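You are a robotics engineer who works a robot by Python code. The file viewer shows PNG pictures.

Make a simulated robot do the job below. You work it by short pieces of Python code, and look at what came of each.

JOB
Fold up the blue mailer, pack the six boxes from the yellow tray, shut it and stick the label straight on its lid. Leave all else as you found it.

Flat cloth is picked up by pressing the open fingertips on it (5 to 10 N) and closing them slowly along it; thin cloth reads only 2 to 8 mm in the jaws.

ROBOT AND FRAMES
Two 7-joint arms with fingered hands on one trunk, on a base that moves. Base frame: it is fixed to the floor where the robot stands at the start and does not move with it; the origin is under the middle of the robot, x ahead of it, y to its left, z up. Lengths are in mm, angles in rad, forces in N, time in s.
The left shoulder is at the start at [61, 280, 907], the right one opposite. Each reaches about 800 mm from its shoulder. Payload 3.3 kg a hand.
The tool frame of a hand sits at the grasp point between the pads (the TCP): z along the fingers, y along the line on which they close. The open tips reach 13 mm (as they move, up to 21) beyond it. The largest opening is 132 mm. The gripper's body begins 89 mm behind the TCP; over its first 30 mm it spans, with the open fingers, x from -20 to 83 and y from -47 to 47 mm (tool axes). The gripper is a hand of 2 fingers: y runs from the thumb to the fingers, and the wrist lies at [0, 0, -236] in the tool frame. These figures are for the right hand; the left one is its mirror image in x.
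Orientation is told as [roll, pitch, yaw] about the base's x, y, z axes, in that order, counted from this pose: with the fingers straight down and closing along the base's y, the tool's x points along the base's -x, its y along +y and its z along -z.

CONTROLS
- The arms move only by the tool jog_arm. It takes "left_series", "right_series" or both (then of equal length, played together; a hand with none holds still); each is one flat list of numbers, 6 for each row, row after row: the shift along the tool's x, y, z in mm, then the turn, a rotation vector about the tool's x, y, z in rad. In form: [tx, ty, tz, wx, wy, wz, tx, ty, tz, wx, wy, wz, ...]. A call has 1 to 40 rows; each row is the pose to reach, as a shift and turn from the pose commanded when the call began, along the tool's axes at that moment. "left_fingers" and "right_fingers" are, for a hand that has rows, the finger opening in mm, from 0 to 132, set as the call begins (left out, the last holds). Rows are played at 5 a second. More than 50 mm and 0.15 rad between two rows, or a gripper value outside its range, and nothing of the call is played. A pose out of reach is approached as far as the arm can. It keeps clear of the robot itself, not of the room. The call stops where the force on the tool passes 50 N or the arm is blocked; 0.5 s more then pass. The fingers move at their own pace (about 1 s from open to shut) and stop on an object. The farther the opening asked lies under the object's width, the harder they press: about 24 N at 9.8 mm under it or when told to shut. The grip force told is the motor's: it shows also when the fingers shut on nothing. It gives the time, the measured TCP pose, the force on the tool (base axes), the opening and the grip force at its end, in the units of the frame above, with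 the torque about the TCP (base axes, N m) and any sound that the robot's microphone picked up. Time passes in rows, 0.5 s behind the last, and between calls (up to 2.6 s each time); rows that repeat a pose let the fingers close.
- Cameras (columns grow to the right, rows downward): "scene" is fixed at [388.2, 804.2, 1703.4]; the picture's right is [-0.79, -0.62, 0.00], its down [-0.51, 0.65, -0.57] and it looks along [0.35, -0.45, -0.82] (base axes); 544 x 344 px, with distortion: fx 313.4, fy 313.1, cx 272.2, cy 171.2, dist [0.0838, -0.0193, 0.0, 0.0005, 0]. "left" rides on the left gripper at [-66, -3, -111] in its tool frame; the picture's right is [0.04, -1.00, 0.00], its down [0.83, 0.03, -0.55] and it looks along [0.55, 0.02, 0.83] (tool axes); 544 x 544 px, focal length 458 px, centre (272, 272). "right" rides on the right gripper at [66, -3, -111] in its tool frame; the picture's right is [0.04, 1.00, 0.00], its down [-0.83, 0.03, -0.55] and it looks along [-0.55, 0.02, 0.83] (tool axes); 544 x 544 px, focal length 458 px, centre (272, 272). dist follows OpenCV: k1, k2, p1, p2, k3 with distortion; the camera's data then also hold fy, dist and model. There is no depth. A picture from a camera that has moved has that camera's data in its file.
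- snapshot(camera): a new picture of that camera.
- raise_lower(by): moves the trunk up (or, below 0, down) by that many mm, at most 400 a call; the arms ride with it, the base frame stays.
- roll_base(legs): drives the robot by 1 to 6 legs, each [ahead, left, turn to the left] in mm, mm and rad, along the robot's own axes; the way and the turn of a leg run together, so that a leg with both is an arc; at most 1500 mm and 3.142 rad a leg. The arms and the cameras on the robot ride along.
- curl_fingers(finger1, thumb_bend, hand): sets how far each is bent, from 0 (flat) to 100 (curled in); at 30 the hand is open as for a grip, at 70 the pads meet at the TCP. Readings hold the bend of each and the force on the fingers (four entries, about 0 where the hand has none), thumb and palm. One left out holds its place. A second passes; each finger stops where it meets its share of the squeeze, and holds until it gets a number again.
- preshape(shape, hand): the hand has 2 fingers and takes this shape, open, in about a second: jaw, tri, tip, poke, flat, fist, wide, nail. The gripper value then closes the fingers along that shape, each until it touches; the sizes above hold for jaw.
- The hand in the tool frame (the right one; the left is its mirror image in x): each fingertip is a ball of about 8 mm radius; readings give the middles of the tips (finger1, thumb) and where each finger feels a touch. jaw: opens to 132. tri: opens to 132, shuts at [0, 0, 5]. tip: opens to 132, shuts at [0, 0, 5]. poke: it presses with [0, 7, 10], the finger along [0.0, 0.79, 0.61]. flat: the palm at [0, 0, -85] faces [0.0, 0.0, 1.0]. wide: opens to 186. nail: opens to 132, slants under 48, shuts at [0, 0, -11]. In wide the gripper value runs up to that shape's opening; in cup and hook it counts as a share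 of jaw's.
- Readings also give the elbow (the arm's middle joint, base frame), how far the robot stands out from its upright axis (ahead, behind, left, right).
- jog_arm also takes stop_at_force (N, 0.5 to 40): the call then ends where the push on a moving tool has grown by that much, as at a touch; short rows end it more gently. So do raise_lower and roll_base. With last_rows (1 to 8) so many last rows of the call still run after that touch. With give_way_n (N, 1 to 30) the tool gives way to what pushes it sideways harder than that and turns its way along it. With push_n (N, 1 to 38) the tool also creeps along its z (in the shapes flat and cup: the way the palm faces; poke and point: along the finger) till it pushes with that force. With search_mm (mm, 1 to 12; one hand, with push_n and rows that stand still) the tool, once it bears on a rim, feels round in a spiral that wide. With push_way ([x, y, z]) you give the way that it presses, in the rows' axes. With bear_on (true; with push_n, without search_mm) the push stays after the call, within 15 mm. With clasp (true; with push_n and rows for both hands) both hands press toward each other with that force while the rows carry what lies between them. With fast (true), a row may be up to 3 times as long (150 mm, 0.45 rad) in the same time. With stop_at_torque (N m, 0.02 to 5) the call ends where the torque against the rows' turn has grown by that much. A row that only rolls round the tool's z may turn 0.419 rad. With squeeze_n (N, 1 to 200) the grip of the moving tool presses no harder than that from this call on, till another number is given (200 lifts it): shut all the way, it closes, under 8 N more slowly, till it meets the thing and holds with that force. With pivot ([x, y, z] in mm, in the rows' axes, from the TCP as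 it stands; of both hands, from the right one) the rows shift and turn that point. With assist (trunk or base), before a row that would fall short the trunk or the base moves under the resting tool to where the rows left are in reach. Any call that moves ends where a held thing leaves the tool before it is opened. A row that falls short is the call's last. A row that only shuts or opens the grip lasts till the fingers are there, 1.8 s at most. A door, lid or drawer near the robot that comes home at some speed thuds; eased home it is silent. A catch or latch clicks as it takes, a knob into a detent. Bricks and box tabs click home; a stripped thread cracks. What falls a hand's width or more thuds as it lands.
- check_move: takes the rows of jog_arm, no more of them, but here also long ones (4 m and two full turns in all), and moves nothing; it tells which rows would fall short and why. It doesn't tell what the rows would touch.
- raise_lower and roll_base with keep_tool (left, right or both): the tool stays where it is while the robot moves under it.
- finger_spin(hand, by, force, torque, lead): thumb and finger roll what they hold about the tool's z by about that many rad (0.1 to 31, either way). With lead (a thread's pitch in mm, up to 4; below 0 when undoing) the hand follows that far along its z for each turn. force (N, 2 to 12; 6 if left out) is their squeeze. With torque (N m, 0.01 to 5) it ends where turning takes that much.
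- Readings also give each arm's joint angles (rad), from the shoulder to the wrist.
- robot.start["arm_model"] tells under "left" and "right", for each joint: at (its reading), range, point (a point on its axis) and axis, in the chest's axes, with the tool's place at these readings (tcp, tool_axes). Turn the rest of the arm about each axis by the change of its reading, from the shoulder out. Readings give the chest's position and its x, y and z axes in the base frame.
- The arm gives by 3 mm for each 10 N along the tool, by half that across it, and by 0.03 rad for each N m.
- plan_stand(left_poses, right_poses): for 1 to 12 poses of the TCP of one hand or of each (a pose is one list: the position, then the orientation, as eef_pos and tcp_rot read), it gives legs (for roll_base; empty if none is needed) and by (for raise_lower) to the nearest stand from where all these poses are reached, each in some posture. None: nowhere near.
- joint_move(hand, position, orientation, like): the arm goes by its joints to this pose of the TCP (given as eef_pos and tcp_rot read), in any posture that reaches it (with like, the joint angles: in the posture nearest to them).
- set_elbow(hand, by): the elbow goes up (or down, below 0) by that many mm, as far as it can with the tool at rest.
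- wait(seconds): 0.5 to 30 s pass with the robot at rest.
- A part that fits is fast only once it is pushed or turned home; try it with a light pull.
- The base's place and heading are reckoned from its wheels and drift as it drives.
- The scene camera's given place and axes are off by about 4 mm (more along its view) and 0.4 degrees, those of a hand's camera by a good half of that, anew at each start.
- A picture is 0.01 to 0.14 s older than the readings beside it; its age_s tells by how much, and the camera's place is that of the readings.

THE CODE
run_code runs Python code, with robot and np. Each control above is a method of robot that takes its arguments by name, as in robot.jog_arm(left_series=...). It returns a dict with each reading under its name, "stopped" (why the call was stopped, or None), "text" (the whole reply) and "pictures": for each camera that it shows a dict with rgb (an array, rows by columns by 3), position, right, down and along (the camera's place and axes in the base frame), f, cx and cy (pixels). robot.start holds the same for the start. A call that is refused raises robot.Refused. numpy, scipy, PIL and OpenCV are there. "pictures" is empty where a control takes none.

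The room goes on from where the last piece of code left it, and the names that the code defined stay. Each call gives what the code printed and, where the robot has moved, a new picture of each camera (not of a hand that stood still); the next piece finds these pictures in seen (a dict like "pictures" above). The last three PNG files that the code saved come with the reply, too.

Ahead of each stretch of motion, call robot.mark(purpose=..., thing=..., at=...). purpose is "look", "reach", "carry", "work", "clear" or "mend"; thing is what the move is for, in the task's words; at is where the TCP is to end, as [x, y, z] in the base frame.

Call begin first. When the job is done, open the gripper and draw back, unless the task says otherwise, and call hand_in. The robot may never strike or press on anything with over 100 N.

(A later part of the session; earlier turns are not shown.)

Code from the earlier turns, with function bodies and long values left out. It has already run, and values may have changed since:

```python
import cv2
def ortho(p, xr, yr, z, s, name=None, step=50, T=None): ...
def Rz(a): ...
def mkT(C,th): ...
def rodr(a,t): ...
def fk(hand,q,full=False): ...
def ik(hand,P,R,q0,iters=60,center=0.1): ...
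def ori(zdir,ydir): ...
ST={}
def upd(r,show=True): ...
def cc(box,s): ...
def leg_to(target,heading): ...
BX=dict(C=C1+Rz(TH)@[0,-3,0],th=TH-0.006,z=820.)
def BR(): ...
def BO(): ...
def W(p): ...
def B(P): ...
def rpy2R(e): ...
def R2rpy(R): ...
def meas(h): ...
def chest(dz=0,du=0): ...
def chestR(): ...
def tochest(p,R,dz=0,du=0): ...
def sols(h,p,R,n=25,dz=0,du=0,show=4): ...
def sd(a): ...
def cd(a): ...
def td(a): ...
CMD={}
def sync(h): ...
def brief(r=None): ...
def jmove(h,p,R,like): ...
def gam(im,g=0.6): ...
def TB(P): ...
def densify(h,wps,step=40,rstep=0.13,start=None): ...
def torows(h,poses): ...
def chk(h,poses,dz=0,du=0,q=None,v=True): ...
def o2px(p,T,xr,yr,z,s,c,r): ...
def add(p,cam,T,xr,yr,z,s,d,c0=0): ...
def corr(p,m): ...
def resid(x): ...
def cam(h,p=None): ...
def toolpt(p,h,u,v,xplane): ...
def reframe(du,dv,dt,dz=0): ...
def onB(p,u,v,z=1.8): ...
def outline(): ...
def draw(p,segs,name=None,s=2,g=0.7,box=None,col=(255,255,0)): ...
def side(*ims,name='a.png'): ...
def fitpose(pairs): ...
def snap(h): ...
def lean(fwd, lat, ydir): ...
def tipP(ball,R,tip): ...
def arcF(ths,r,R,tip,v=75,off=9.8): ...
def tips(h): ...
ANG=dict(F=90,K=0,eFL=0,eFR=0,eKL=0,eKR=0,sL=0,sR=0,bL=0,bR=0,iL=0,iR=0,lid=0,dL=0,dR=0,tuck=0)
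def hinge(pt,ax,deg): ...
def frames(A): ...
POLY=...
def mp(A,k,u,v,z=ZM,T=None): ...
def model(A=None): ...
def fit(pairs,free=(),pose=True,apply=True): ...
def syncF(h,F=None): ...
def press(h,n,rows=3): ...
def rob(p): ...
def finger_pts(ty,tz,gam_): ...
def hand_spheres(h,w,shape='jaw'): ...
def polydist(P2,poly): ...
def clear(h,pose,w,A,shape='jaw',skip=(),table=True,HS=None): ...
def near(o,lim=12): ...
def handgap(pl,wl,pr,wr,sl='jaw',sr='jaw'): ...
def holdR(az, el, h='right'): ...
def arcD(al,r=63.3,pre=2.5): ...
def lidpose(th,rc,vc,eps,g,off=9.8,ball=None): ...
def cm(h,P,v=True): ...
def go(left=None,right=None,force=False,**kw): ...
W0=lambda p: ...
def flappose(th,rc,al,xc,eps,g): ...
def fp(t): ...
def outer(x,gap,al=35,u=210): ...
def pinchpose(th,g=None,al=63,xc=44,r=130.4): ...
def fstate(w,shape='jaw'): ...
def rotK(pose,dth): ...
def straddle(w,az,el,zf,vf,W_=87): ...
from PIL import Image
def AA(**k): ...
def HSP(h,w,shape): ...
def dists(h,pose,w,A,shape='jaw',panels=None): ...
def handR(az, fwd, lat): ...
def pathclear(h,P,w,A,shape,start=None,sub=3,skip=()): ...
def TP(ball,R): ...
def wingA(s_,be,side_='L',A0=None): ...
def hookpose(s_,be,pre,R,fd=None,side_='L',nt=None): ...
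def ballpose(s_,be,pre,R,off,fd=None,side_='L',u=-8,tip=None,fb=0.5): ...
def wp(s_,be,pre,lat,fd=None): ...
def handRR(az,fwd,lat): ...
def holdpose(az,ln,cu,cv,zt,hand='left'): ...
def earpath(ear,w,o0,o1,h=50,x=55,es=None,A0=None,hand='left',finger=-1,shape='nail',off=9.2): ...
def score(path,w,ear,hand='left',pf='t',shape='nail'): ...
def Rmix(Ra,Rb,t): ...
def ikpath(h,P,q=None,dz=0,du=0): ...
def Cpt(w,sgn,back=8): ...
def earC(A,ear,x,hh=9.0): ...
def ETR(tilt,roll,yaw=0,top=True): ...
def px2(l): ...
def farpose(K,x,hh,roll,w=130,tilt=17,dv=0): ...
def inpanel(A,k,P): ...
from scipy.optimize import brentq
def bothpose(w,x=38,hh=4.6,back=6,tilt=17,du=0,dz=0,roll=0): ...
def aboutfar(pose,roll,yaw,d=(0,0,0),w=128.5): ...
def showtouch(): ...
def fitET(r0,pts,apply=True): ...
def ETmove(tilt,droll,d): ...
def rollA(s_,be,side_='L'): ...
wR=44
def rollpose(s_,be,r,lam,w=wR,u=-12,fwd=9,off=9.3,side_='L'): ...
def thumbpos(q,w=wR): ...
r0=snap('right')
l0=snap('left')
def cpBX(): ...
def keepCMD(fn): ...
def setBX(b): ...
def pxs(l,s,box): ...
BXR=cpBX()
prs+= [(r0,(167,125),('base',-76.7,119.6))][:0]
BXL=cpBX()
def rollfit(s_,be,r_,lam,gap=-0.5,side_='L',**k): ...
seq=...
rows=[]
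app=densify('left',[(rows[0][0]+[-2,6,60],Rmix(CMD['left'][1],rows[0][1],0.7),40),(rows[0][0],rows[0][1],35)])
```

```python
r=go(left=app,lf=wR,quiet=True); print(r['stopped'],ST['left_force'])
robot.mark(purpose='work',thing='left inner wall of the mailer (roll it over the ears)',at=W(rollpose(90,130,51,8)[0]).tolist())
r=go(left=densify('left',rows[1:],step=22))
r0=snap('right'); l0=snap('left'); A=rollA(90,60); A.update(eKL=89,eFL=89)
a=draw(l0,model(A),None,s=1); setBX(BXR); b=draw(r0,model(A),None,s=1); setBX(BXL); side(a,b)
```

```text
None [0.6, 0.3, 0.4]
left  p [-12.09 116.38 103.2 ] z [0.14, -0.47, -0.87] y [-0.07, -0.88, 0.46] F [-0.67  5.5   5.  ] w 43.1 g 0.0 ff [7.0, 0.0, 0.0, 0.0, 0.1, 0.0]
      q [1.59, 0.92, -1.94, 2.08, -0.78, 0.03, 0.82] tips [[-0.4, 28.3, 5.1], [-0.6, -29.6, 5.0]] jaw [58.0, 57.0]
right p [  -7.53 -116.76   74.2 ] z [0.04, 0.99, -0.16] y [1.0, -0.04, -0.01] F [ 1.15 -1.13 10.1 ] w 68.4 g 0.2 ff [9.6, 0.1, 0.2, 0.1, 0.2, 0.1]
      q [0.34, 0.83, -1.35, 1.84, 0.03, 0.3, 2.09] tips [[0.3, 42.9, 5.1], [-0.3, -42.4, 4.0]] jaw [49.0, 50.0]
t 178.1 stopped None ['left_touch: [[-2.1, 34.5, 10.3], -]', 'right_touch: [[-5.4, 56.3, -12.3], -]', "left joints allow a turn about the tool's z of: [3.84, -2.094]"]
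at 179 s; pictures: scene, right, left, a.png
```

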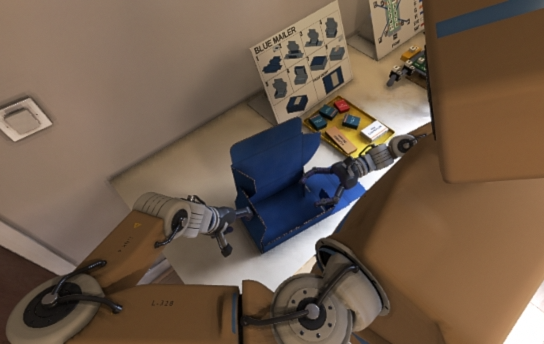

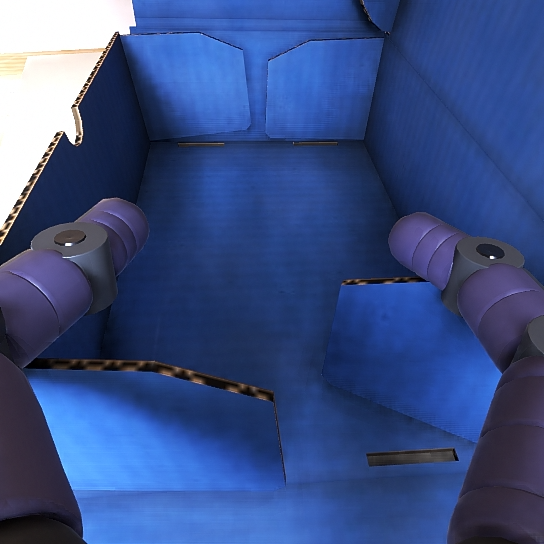

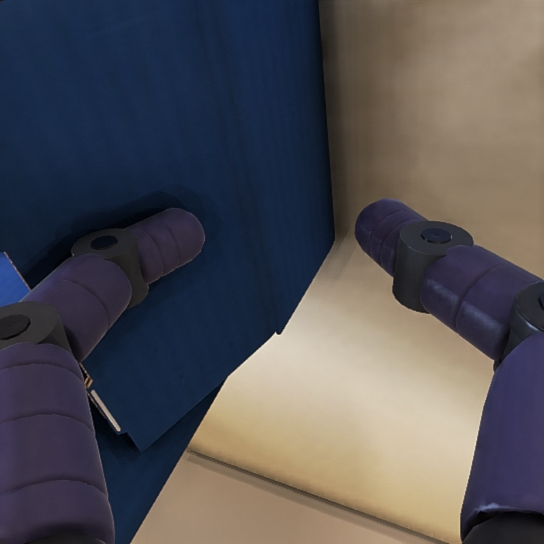

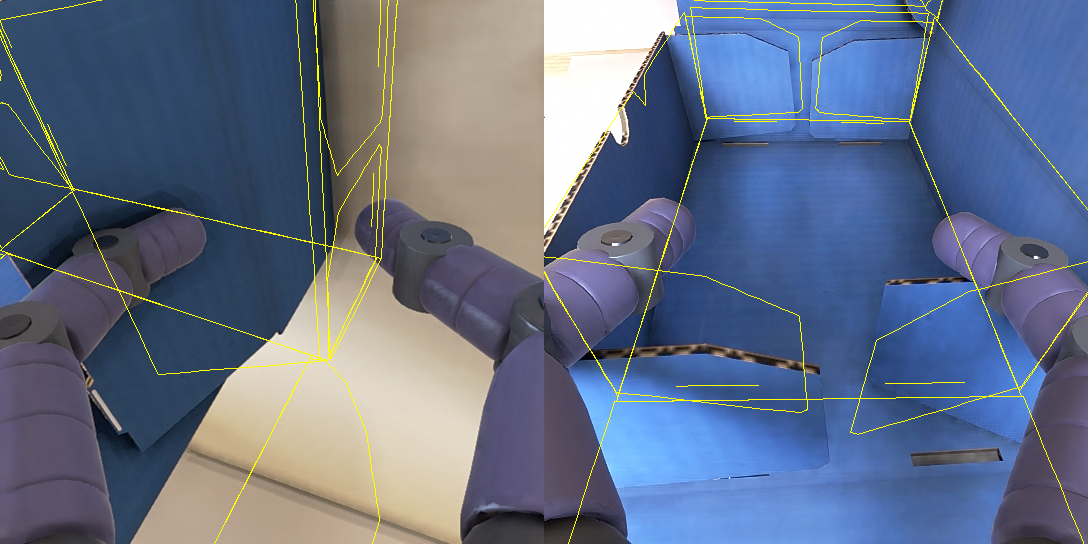

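```python
s1=snap('scene'); l0=snap('left'); r0=snap('right')
gam(Image.fromarray(s1['rgb']).crop((200,100,380,270)).resize((1440,1360),Image.BICUBIC),0.55).save('s.png')
gam(Image.fromarray(l0['rgb']).crop((0,200,360,544)).resize((1440,1376),Image.BICUBIC),0.5).save('a.png')
gam(Image.fromarray(r0['rgb']).crop((90,0,430,170)).resize((1700,850),Image.BICUBIC),0.8).save('b.png')
```

```text
at 179 s; pictures: s.png, a.png, b.png
```

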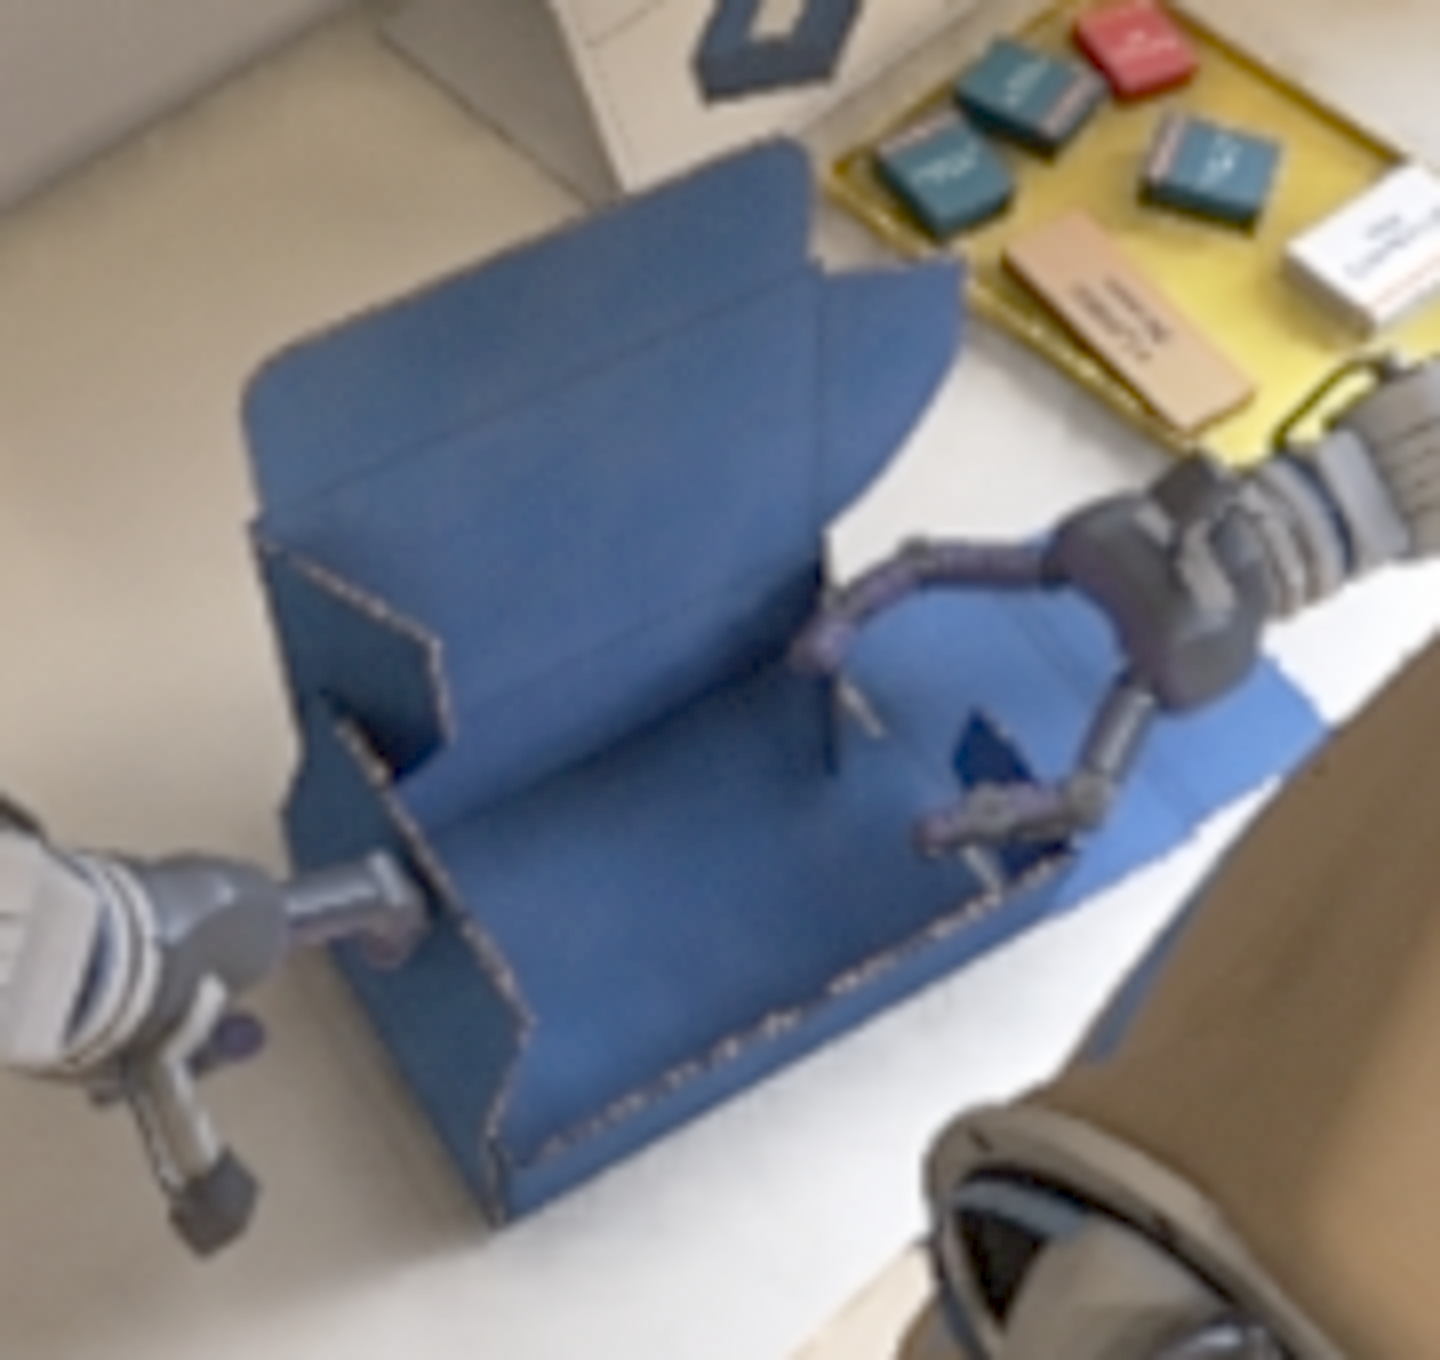

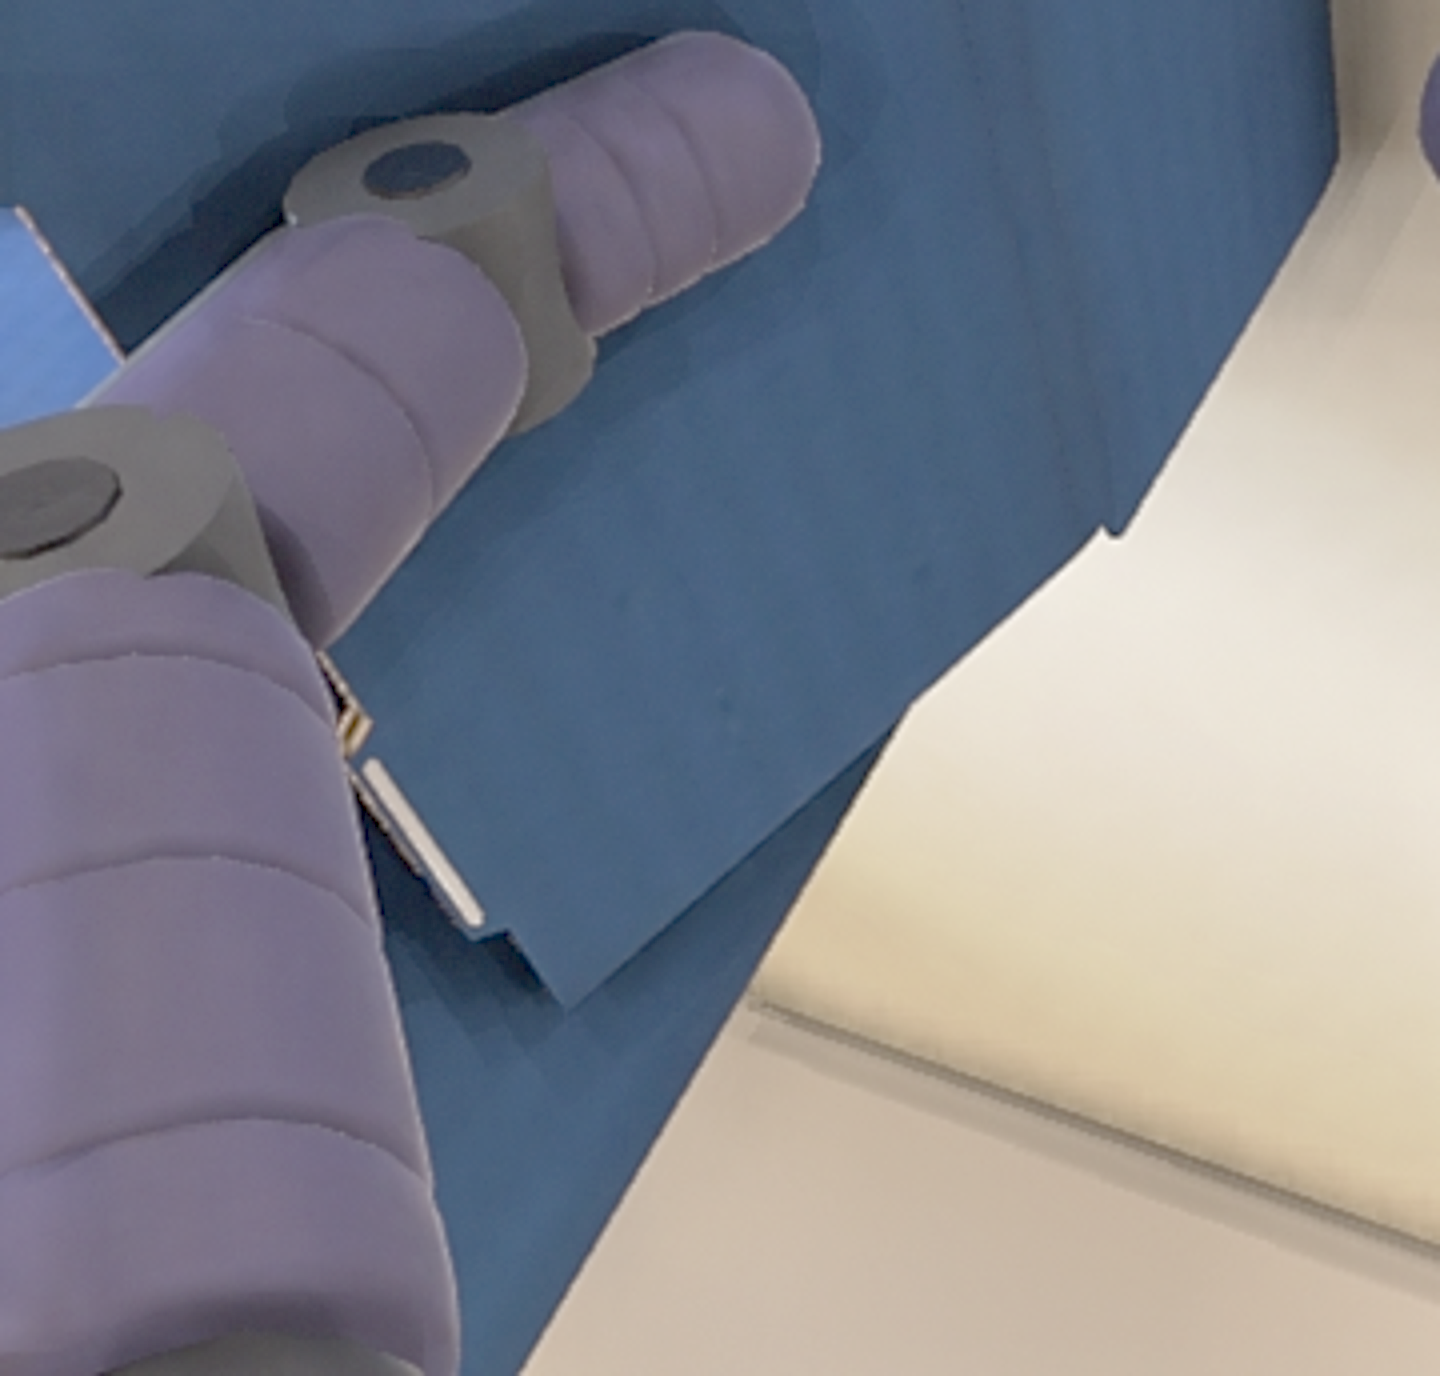

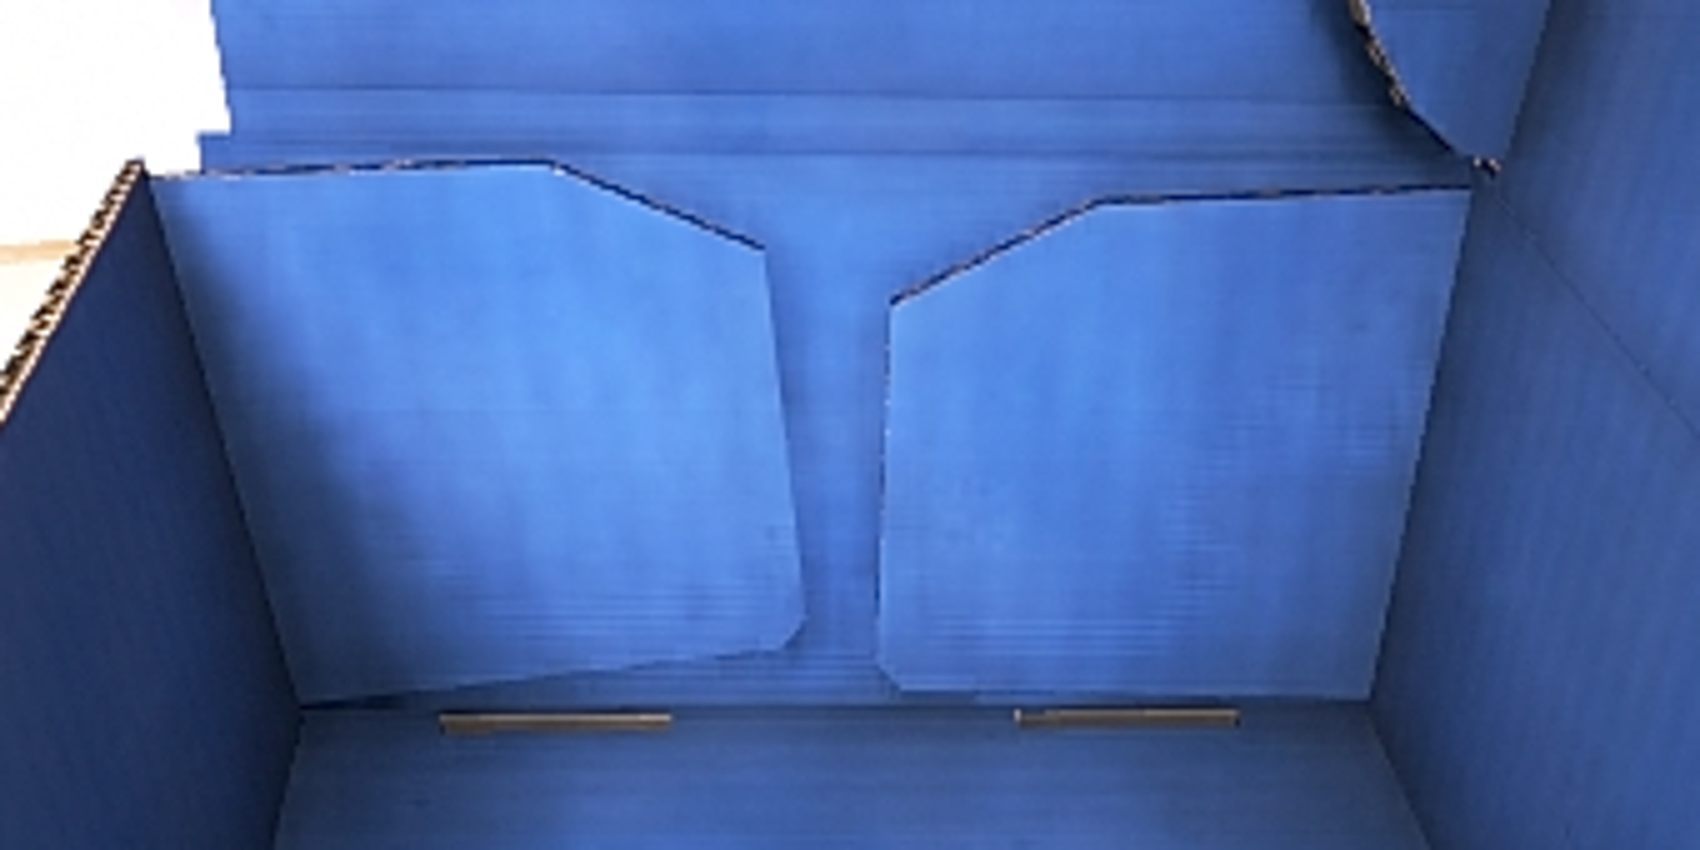

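```python
setBX(BXR); keepCMD(lambda: reframe(0,-28,0))
ANG.update(K=90,F=81,eKR=112,eFR=84,eKL=89,eFL=89,sL=90,bL=15,iL=15,dL=130,lid=-8)
prs=[(r0,(368,460),('base',24.5,-113.8)),(r0,(457,455),('base',55.7,-113.8)),(r0,(178.5,144.8),('base',-55.7,113.8)),(r0,(224,144.4),('base',-24.5,113.8)),(r0,(293.5,143.8),('base',24.5,113.8)),(r0,(337.6,143.6),('base',55.7,113.8)),(r0,(150.4,141.4),('base',-76.7,117)),(r0,(363.6,139.6),('base',76.7,117)),
(r0,(342,283),('eKR',130.9,-189.2,0)),(r0,(156,364),('eFR',-143.3,-164.9,0)),(r0,(273,396),('eFR',-130.9,-189.2,0)),(r0,(117.5,32),('F',-148.7,117.3)),(r0,(243,50),('eFL',-130.9,189.2)),(r0,(268.5,60.5),('eKL',130.9,189.2)),(r0,(310,40.5),('eKL',143.3,164.9)),(r0,(201,32.6),('eFL',-143.3,164.9)),(r0,(384,37.5),('eKL',146.5,117)),(r0,(130,26.6),('sL',-77.3,193.7))]
keepCMD(lambda: fit(prs,free=('K','F','eKR','eFR'),pose=True,apply=True))
BXR=cpBX()
showtouch(); print(meas('right')[0],CMD['right'][0])
a=draw(r0,model(),'b.png',s=2)
prs=pxs([(l0,(1338,168),('base',76.7,119.6,-0.9)),(l0,(1118,535),('sL',77.3,193.7,-0.9)),(l0,(567,1008),('iL',70.2,270.5,-0.9)),(l0,(512,930),('iL',55.7,270.5,-0.9)),(l0,(20,210),('iL',-24.5,270.5,-0.9))],4,(0,200))[:4]
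keepCMD(lambda: fit(prs+[(l0,(328,0),('base',-20,119.6,-0.9))][:0],free=('sL','iL'),pose=False,apply=True))
print(ANG)
draw(l0,model(),'a.png',s=2,g=0.5)
draw(s1,model(),'s.png',s=8,box=(200,100,380,270),g=0.55)
```

```text
shift [ 0.2 -3.3] turn deg 2.39 {'K': 89.8, 'F': 84.3, 'eKR': 120.0, 'eFR': 85.2} res [0.0, 1.1, -0.7, 0.7, 0.5, -0.6, 0.4, -0.6, 0.9, -0.7, 0.5, -0.9, -1.8, 0.8, 2.6, 0.8, -0.8, -0.4, 0.2, 2.3, 0.9, -1.5, -0.1, -3.2, 0.7, -1.6, -0.8, -0.8, -2.1, -1.4, -0.3, -2.1, 1.9, -2.7, -1.4, -3.4]
eKR at [ 45.38 -99.49  70.06] h 69.0 x 36.1 n 0.3
[ -9.6  -81.88  74.2 ] [ -9.51 -84.48  70.94]
shift [0. 0.] turn deg 0.00 {'sL': 85.1, 'iL': 6.0} res [-6.8, -5.9, 2.6, 2.2, -2.0, 2.5, -2.2, 1.6]
{'F': 84.34247367808133, 'K': 89.79145427131111, 'eFL': 89, 'eFR': 85.16232941055912, 'eKL': 89, 'eKR': 119.95599018097482, 'sL': 85.09388866921826, 'sR': 0, 'bL': 15, 'bR': 0, 'iL': 5.963333525402648, 'iR': 0, 'lid': -8, 'dL': 130, 'dR': 0, 'tuck': 0}
at 179 s; pictures: b.png, a.png, s.png
```

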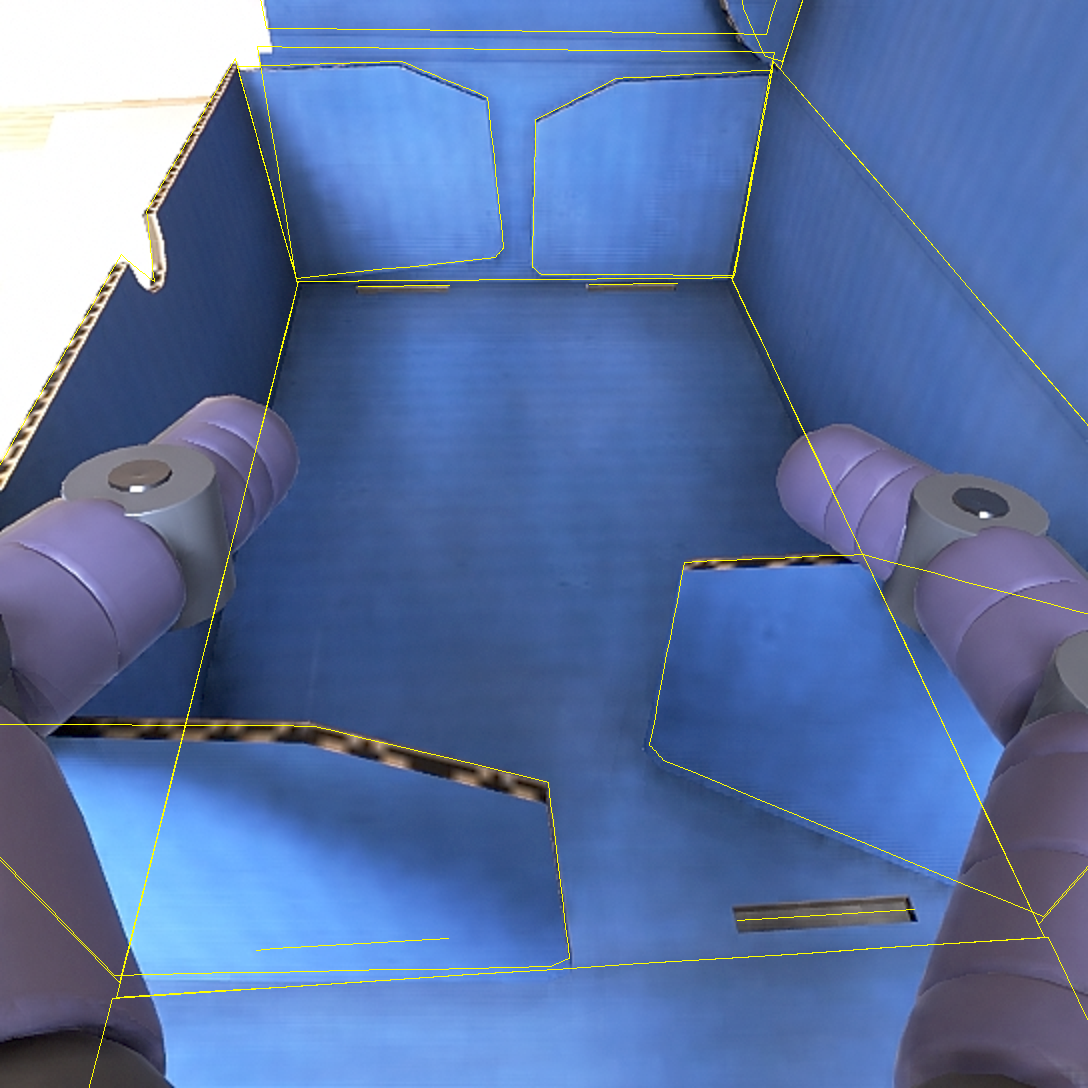

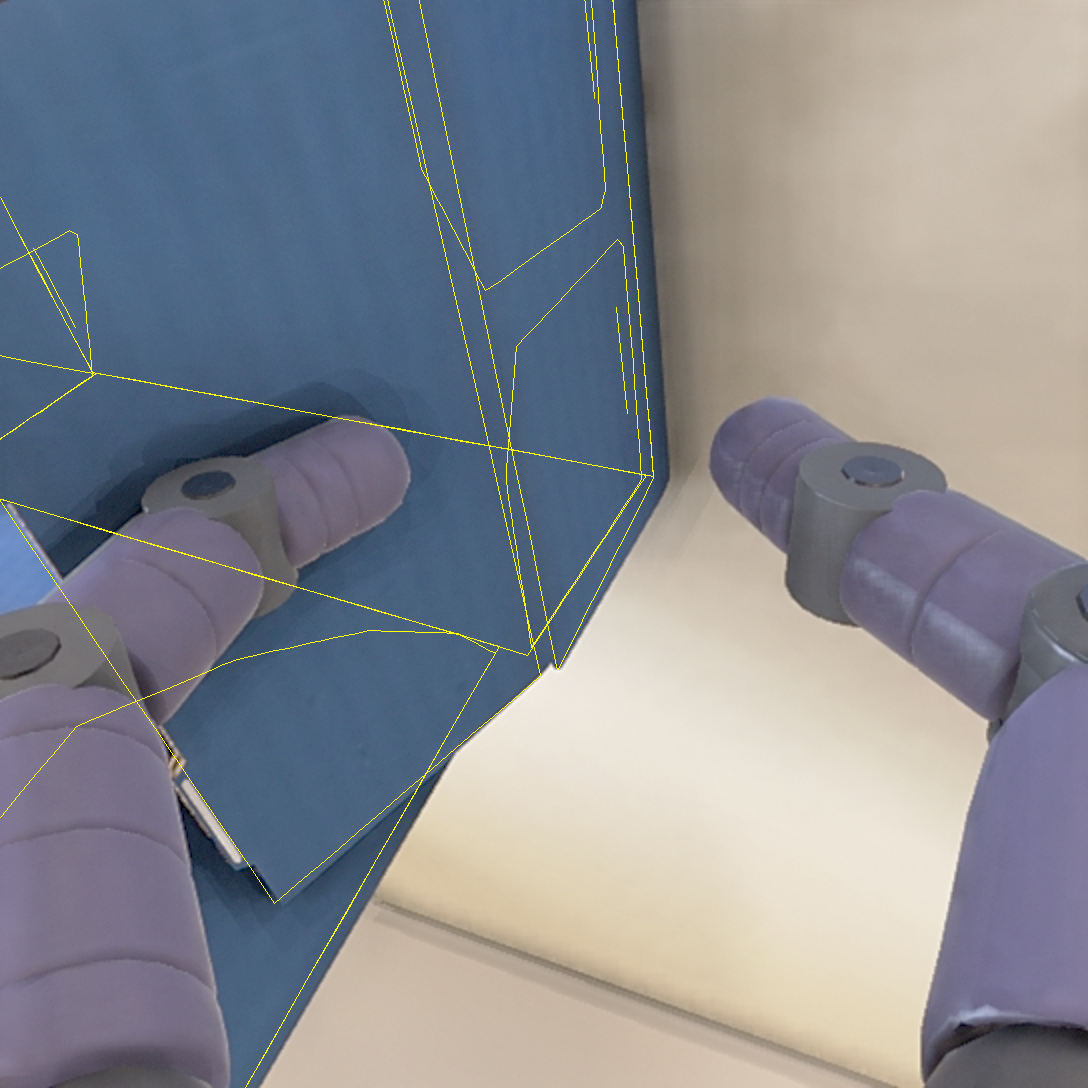

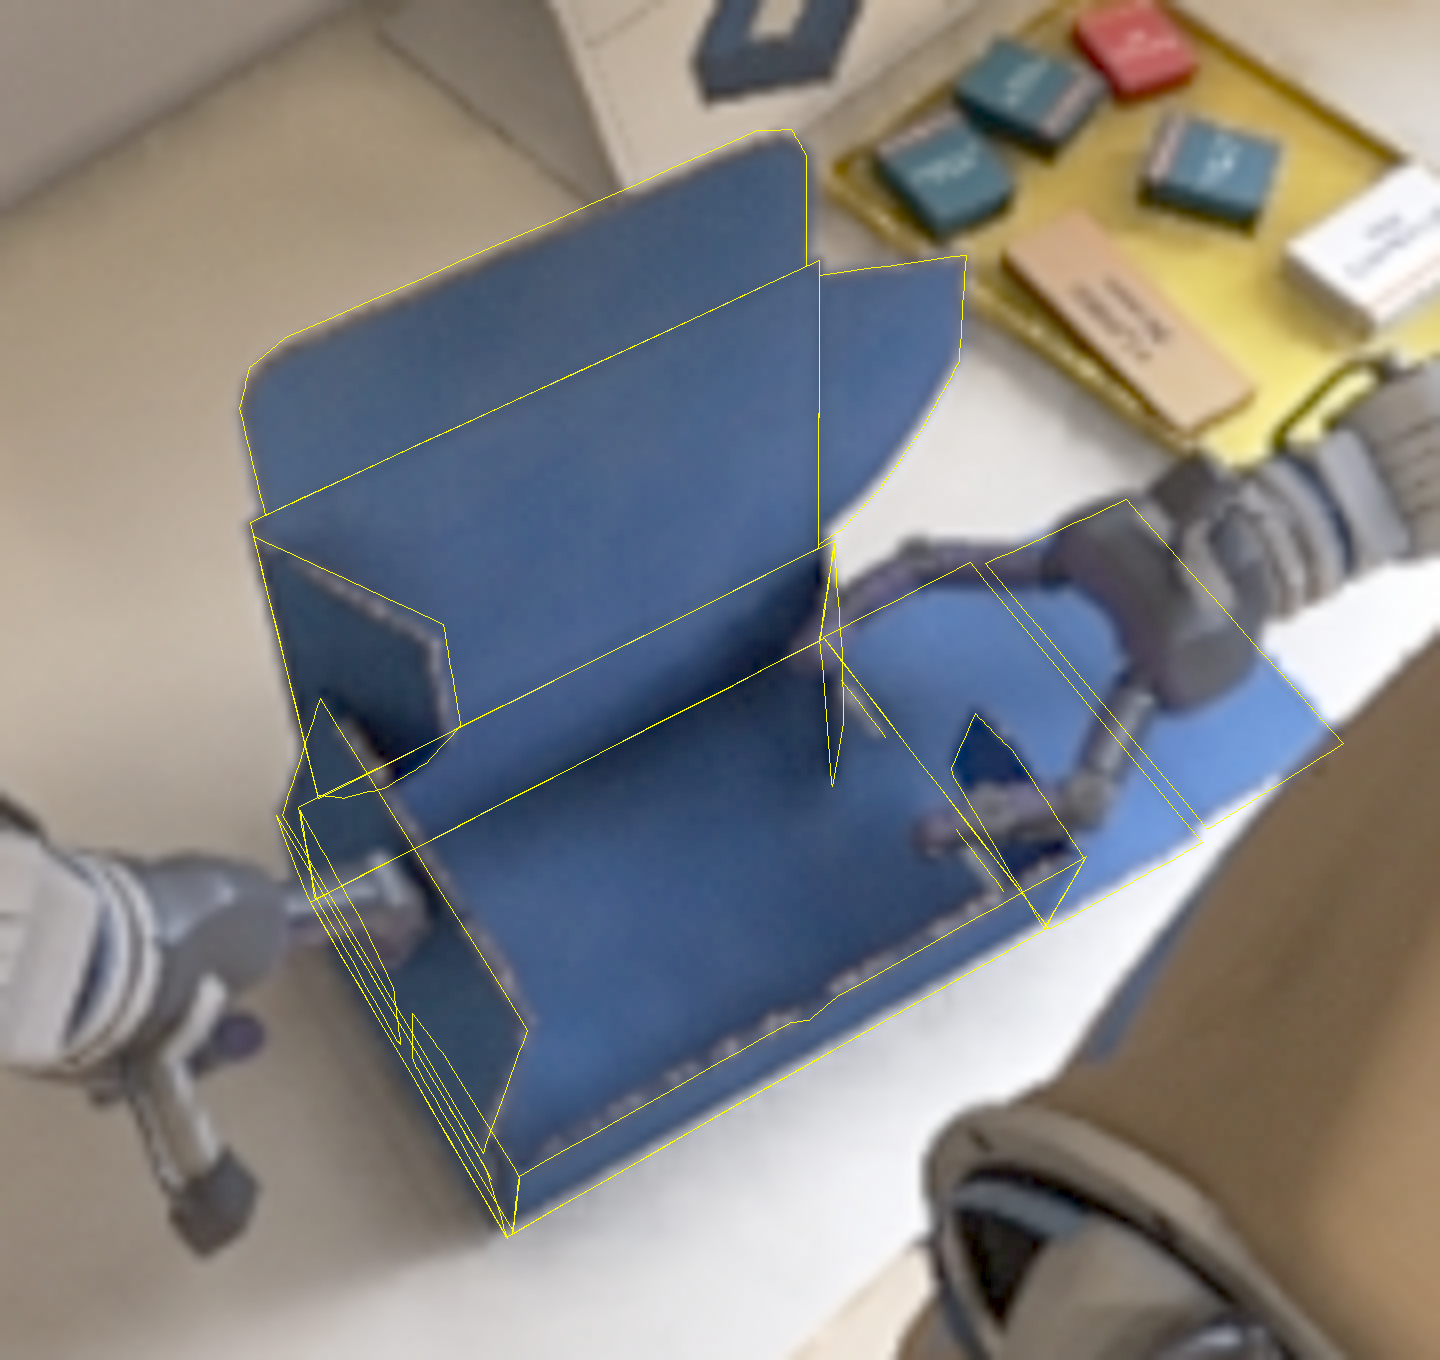

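```python
def edgepts(k,n=12):
    P=np.array(POLY[k]); return np.concatenate([np.linspace(P[i],P[(i+1)%len(P)],n,endpoint=False) for i in range(len(P))]+[P[:1]])
def interfer(A,k1='dL',k2='iL'):
    # how deep (mm inside k2's outline) the outline of k1 pierces k2's plane
    T=frames(A); E=edgepts(k1); P=np.array([mp(A,k1,u,v,z=0,T=T) for u,v in E]); Q=inpanel(A,k2,P)
    best=-99
    from matplotlib.path import Path
    for a,b in zip(Q[:-1],Q[1:]):
        if a[2]*b[2]<0:
            c=a+(b-a)*a[2]/(a[2]-b[2]); poly=np.array(POLY[k2])
            best=max(best,cv2.pointPolygonTest(poly.astype(np.float32),(float(c[0]),float(c[1])),True))
    return best
import cv2
try:
    import matplotlib
except Exception as e:
    def interfer(A,k1='dL',k2='iL'):
        T=frames(A); E=edgepts(k1); P=np.array([mp(A,k1,u,v,z=0,T=T) for u,v in E]); Q=inpanel(A,k2,P); best=-99
        for a,b in zip(Q[:-1],Q[1:]):
            if a[2]*b[2]<0:
                c=a+(b-a)*a[2]/(a[2]-b[2]); best=max(best,cv2.pointPolygonTest(np.array(POLY[k2],np.float32),(float(c[0]),float(c[1])),True))
        return best
for be in (10,20,35,50):
  for lid in (0,-5):
    print('beta',be,'lid',lid,[(K,round(max(interfer(AA(K=K,lid=lid,dL=d,sL=90,bL=be/2,iL=be/2)) for d in range(56,126,5)),1)) for K in (85,80,75,70,66,62,58)])
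print([(be,[round(interfer(AA(K=K,lid=-2,dL=60,sL=90,bL=be/2,iL=be/2)),1) for K in (70,80,85,90)]) for be in (20,35,50,65)])
```

```text
beta 10 lid 0 [(85, 33.0), (80, 21.6), (75, 10.6), (70, 4.1), (66, -5.7), (62, -15.5), (58, -24.1)]
beta 10 lid -5 [(85, 27.4), (80, 16.2), (75, 9.7), (70, -2.6), (66, -12.4), (62, -21.1), (58, -29.1)]
beta 20 lid 0 [(85, 29.1), (80, 22.6), (75, 13.6), (70, 2.4), (66, -7.0), (62, -15.9), (58, -24.0)]
beta 20 lid -5 [(85, 28.5), (80, 16.6), (75, 8.0), (70, -3.7), (66, -13.0), (62, -21.1), (58, -29.1)]
beta 35 lid 0 [(85, 26.9), (80, 18.5), (75, 8.3), (70, -2.6), (66, -11.0), (62, -18.8), (58, -26.2)]
beta 35 lid -5 [(85, 24.0), (80, 14.0), (75, 3.0), (70, -7.6), (66, -15.7), (62, -22.9), (58, -29.6)]
beta 50 lid 0 [(85, 19.3), (80, 9.0), (75, -0.3), (70, -8.8), (66, -15.2), (62, -21.3), (58, -27.3)]
beta 50 lid -5 [(85, 14.7), (80, 5.1), (75, -3.6), (70, -11.7), (66, -18.1), (62, -24.2), (58, -30.3)]
[(20, [-17.8, -3.9, 2.6, 1.9]), (35, [-18.4, -4.8, 1.4, 0.9]), (50, [-18.8, -5.5, 0.6, 0.2]), (65, [-19.0, -6.0, 0.0, -0.4])]
at 179 s; pictures: none, as the robot has not moved
```

```python
Tc=np.array([-5.4,56.3,-12.3])
def farc(K,e,roll,yaw,pre,x=36,Tc_=None,tilt=9):
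    R=ETR(tilt,roll,yaw); c=mp(AA(K=K,eKR=e),'eKR',76.7+68.4,-(117+x),z=0)
    return (c-[0,1.0,pre]-R@(Tc if Tc_ is None else Tc_),R)
print(CMD['right'][0],CMD['right'][1][:,1],CMD['right'][1][:,2]); print(farc(89.8,120,0.3,4.8,3.3)[0])
rowsR=[farc(89,119,2.5,4,2.6),farc(88,114,6,3,2.2),farc(88,103,6.5,1,2.2),farc(88,92,6.5,-1,2.2),farc(88,81,5.5,-3,2.2),farc(88,81,2.5,-3,2.4)]
for q,e in zip(rowsR,(119,114,103,92,81,81)): print(q[0],near(clear('right',q,69,AA(K=88,eKR=e),'jaw'),14))
for ro in (2,1,0,-1):
    q=farc(88,81,ro,-3,2.6); t=q[0]+q[1]@np.array([-6.3,-46.3,-4]); print(ro,t,inpanel(ANG,'eFR',t)+[76.7,117,0])
```

```text
[ -9.51 -84.48  70.94] [ 1.   -0.08 -0.02] [ 0.07  0.98 -0.16]
[ -9.75 -83.19  69.08]
[ -9.05 -84.17  72.47] {'eKR': (-6.4, 'fdist'), 'eFR': (-0.6, 'tmid'), 'F': (9.2, 'tmid')}
[ -8.86 -87.45  76.96] {'eKR': (-4.9, 'fdist'), 'eFR': (6.1, 'tmid')}
[-11.28 -95.85  77.81] {'eKR': (-4.4, 'fmid'), 'eFR': (5.9, 'tmid')}
[ -12.43 -104.6    78.13] {'eKR': (-4.7, 'fmid'), 'eFR': (4.9, 'tmid'), 'F': (13.9, 'tmid')}
[ -12.39 -113.54   77.46] {'eKR': (-5.0, 'fmid'), 'eFR': (2.2, 'tdist')}
[ -12.88 -114.02   74.38] {'eKR': (-5.4, 'fmid'), 'eFR': (-3.2, 'tdist')}
2 [ -59.17 -121.15   70.07] [-67.11 -24.53  -1.19]
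1 [ -59.2  -121.43   68.31] [-65.35 -24.35  -1.49]
0 [ -59.2  -121.71   66.54] [-63.59 -24.2   -1.78]
-1 [ -59.17 -121.99   64.77] [-61.83 -24.08  -2.07]
at 179 s; pictures: none, as the robot has not moved
```

```python
rowsR=[farc(89,119,3,4,1.8),farc(88,114,6.5,3,1.3),farc(88,103,7,1,1.3),farc(88,92,7,-1,1.3),farc(88,81,6,-3,1.3),farc(88,81,2.5,-3,1.5),farc(88,81,1.0,-3,1.6)]
cl=CMD['left']; ql=(cl[0]+[0,3.0,2.2],cl[1])
robot.mark(purpose='mend',thing='right ears (hold the front and back walls again)',at=W(rowsR[-1][0]).tolist())
r=go(left=[ql],right=rowsR)
showtouch()
r0=snap('right'); draw(r0,model(AA(K=88,eKR=81)),'b.png',s=2)
```

```text
left  p [ -4.77 152.3  103.4 ] z [0.12, -0.47, -0.87] y [-0.1, -0.88, 0.46] F [-0.9   2.01  0.7 ] w 44.2 g 0.1 ff [1.6, 0.0, 0.0, 0.0, 0.1, 0.0]
      q [1.59, 0.92, -1.94, 2.08, -0.78, 0.03, 0.82] tips [[-0.3, 30.7, 4.7], [-0.6, -29.6, 5.0]] jaw [56.0, 57.0]
right p [ -12.49 -112.38   77.2 ] z [-0.05, 0.99, -0.16] y [1.0, 0.05, -0.03] F [ 0.14 -0.91  6.4 ] w 68.7 g 0.2 ff [4.2, 0.0, 0.0, 0.0, 2.3, 0.0]
      q [0.41, 0.9, -1.35, 1.8, -0.1, 0.47, 2.12] tips [[-0.2, 42.3, 4.8], [-0.3, -43.1, 4.1]] jaw [49.0, 49.0]
t 180.5 stopped None ['left_touch: [[-0.3, 50.7, -6.4], -]', 'right_touch: [[-6.4, 54.4, -9.9], [-8.0, -47.0, -14.9]]', "left joints allow a turn about the tool's z of: [3.84, -2.094]", "right joints allow a turn about the tool's z of: [1.047, -5.411]"]
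eKR at [  42.2  -120.72   71.  ] h 70.0 x 28.3 n -19.7
eFR at [ -58.85 -130.48   72.95] h 69.9 x 25.9 n -10.4
at 181 s; pictures: scene, right, b.png
```

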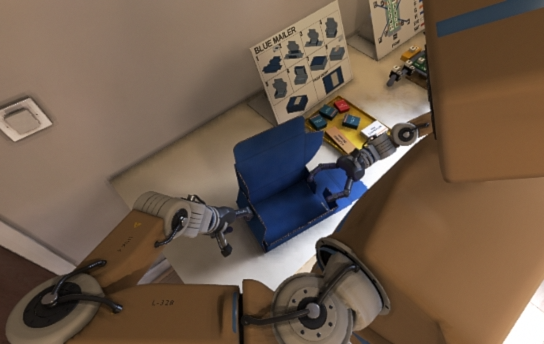

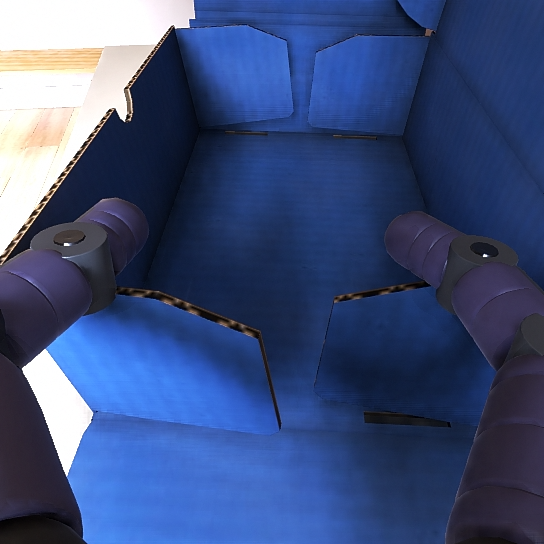

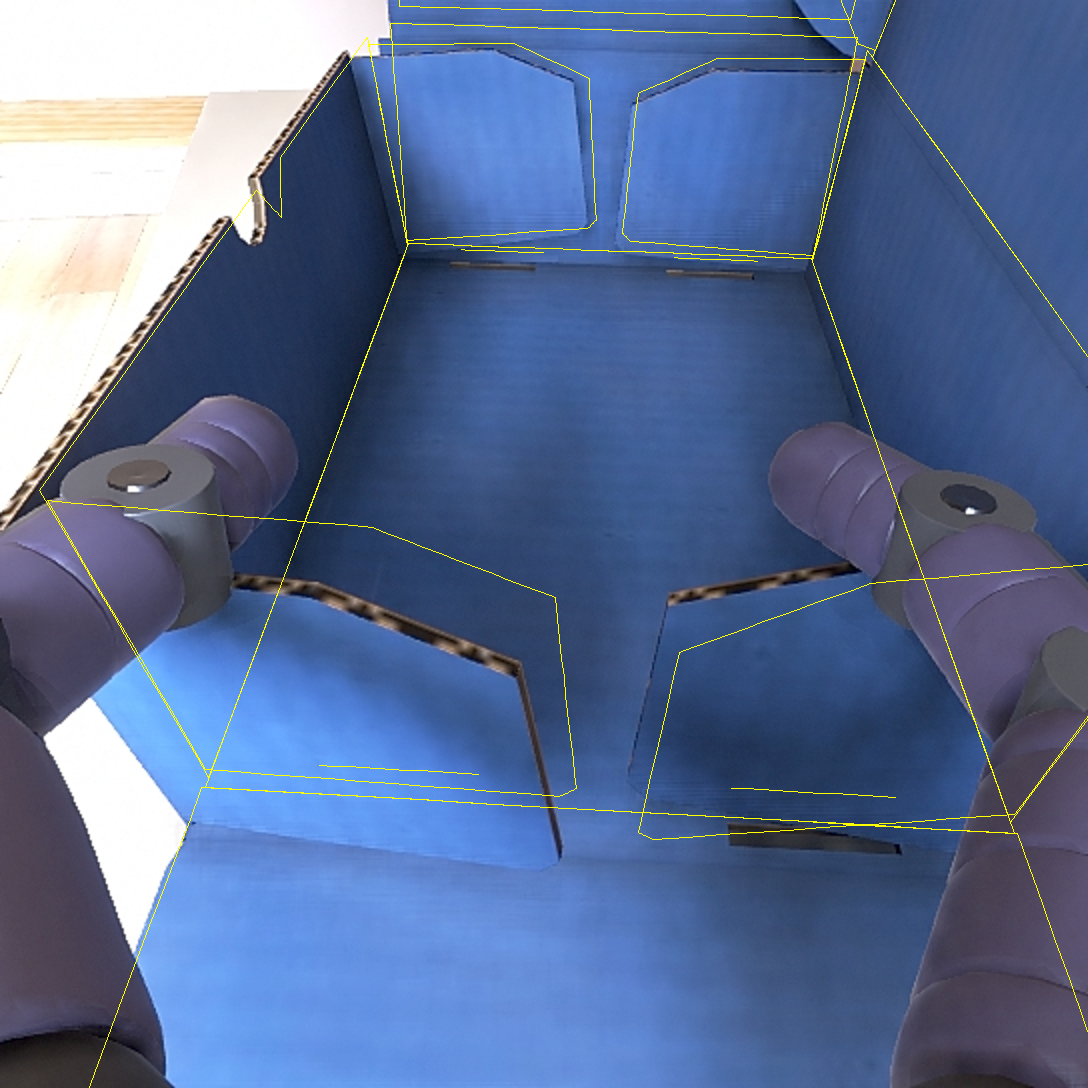

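```python
keepCMD(lambda: reframe(0,-11,0))
ANG.update(K=88,F=81,eKR=100,eFR=85)
prs=px2([(r0,(728,835),('base',24.5,-113.8)),(r0,(901,848),('base',55.7,-113.8)),(r0,(451,264),('base',-55.7,113.8)),(r0,(535,268),('base',-24.5,113.8)),(r0,(667,272),('base',24.5,113.8)),(r0,(753,276),('base',55.7,113.8)),(r0,(187,826),('base',-76.7,-119.6)),
(r0,(668,599),('eKR',130.9,-189.2,0)),(r0,(319,588),('eFR',-143.3,-164.9,0)),(r0,(518,668),('eFR',-130.9,-189.2,0)),(r0,(560,853),('eFR',-82,-189.2,0)),(r0,(347,52),('F',-148.7,117.3)),(r0,(574,82),('eFL',-130.9,189.2)),(r0,(634,104),('eKL',130.9,189.2)),(r0,(715,70),('eKL',143.3,164.9)),(r0,(495,51),('eFL',-143.3,164.9))])
keepCMD(lambda: fit(prs,free=('K','F','eKR','eFR'),pose=True,apply=True))
BXR=cpBX()
showtouch(); print(meas('right')[0],CMD['right'][0],tips('left'))
l0=snap('left'); s1=snap('scene')
draw(l0,model(),'a.png',s=2,g=0.5)
draw(s1,model(),'s.png',s=8,box=(200,100,380,270),g=0.55)
```

```text
shift [-1.4  1.4] turn deg 0.20 {'K': 87.8, 'F': 82.3, 'eKR': 97.3, 'eFR': 81.9} res [0.8, -0.1, -1.0, -2.1, 0.8, -0.4, 0.8, -0.9, 1.3, -0.4, 0.9, -0.9, -2.7, 3.9, -0.7, -0.1, -0.2, -0.1, 1.0, -1.3, 0.6, 1.8, -0.1, -3.2, 1.0, -1.8, -0.5, -1.3, -0.8, -1.9, 0.7, -2.6]
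eKR at [  43.26 -111.27   71.  ] h 68.8 x 36.5 n 2.0
eFR at [ -57.82 -120.68   72.95] h 68.9 x 28.6 n 1.3
[ -11.4  -102.74   77.2 ] [ -11.98 -104.61   73.73] [array([ -5.78, 132.64, 113.32]), array([  0.42, 185.7 ,  85.36])]
at 181 s; pictures: a.png, s.png
```

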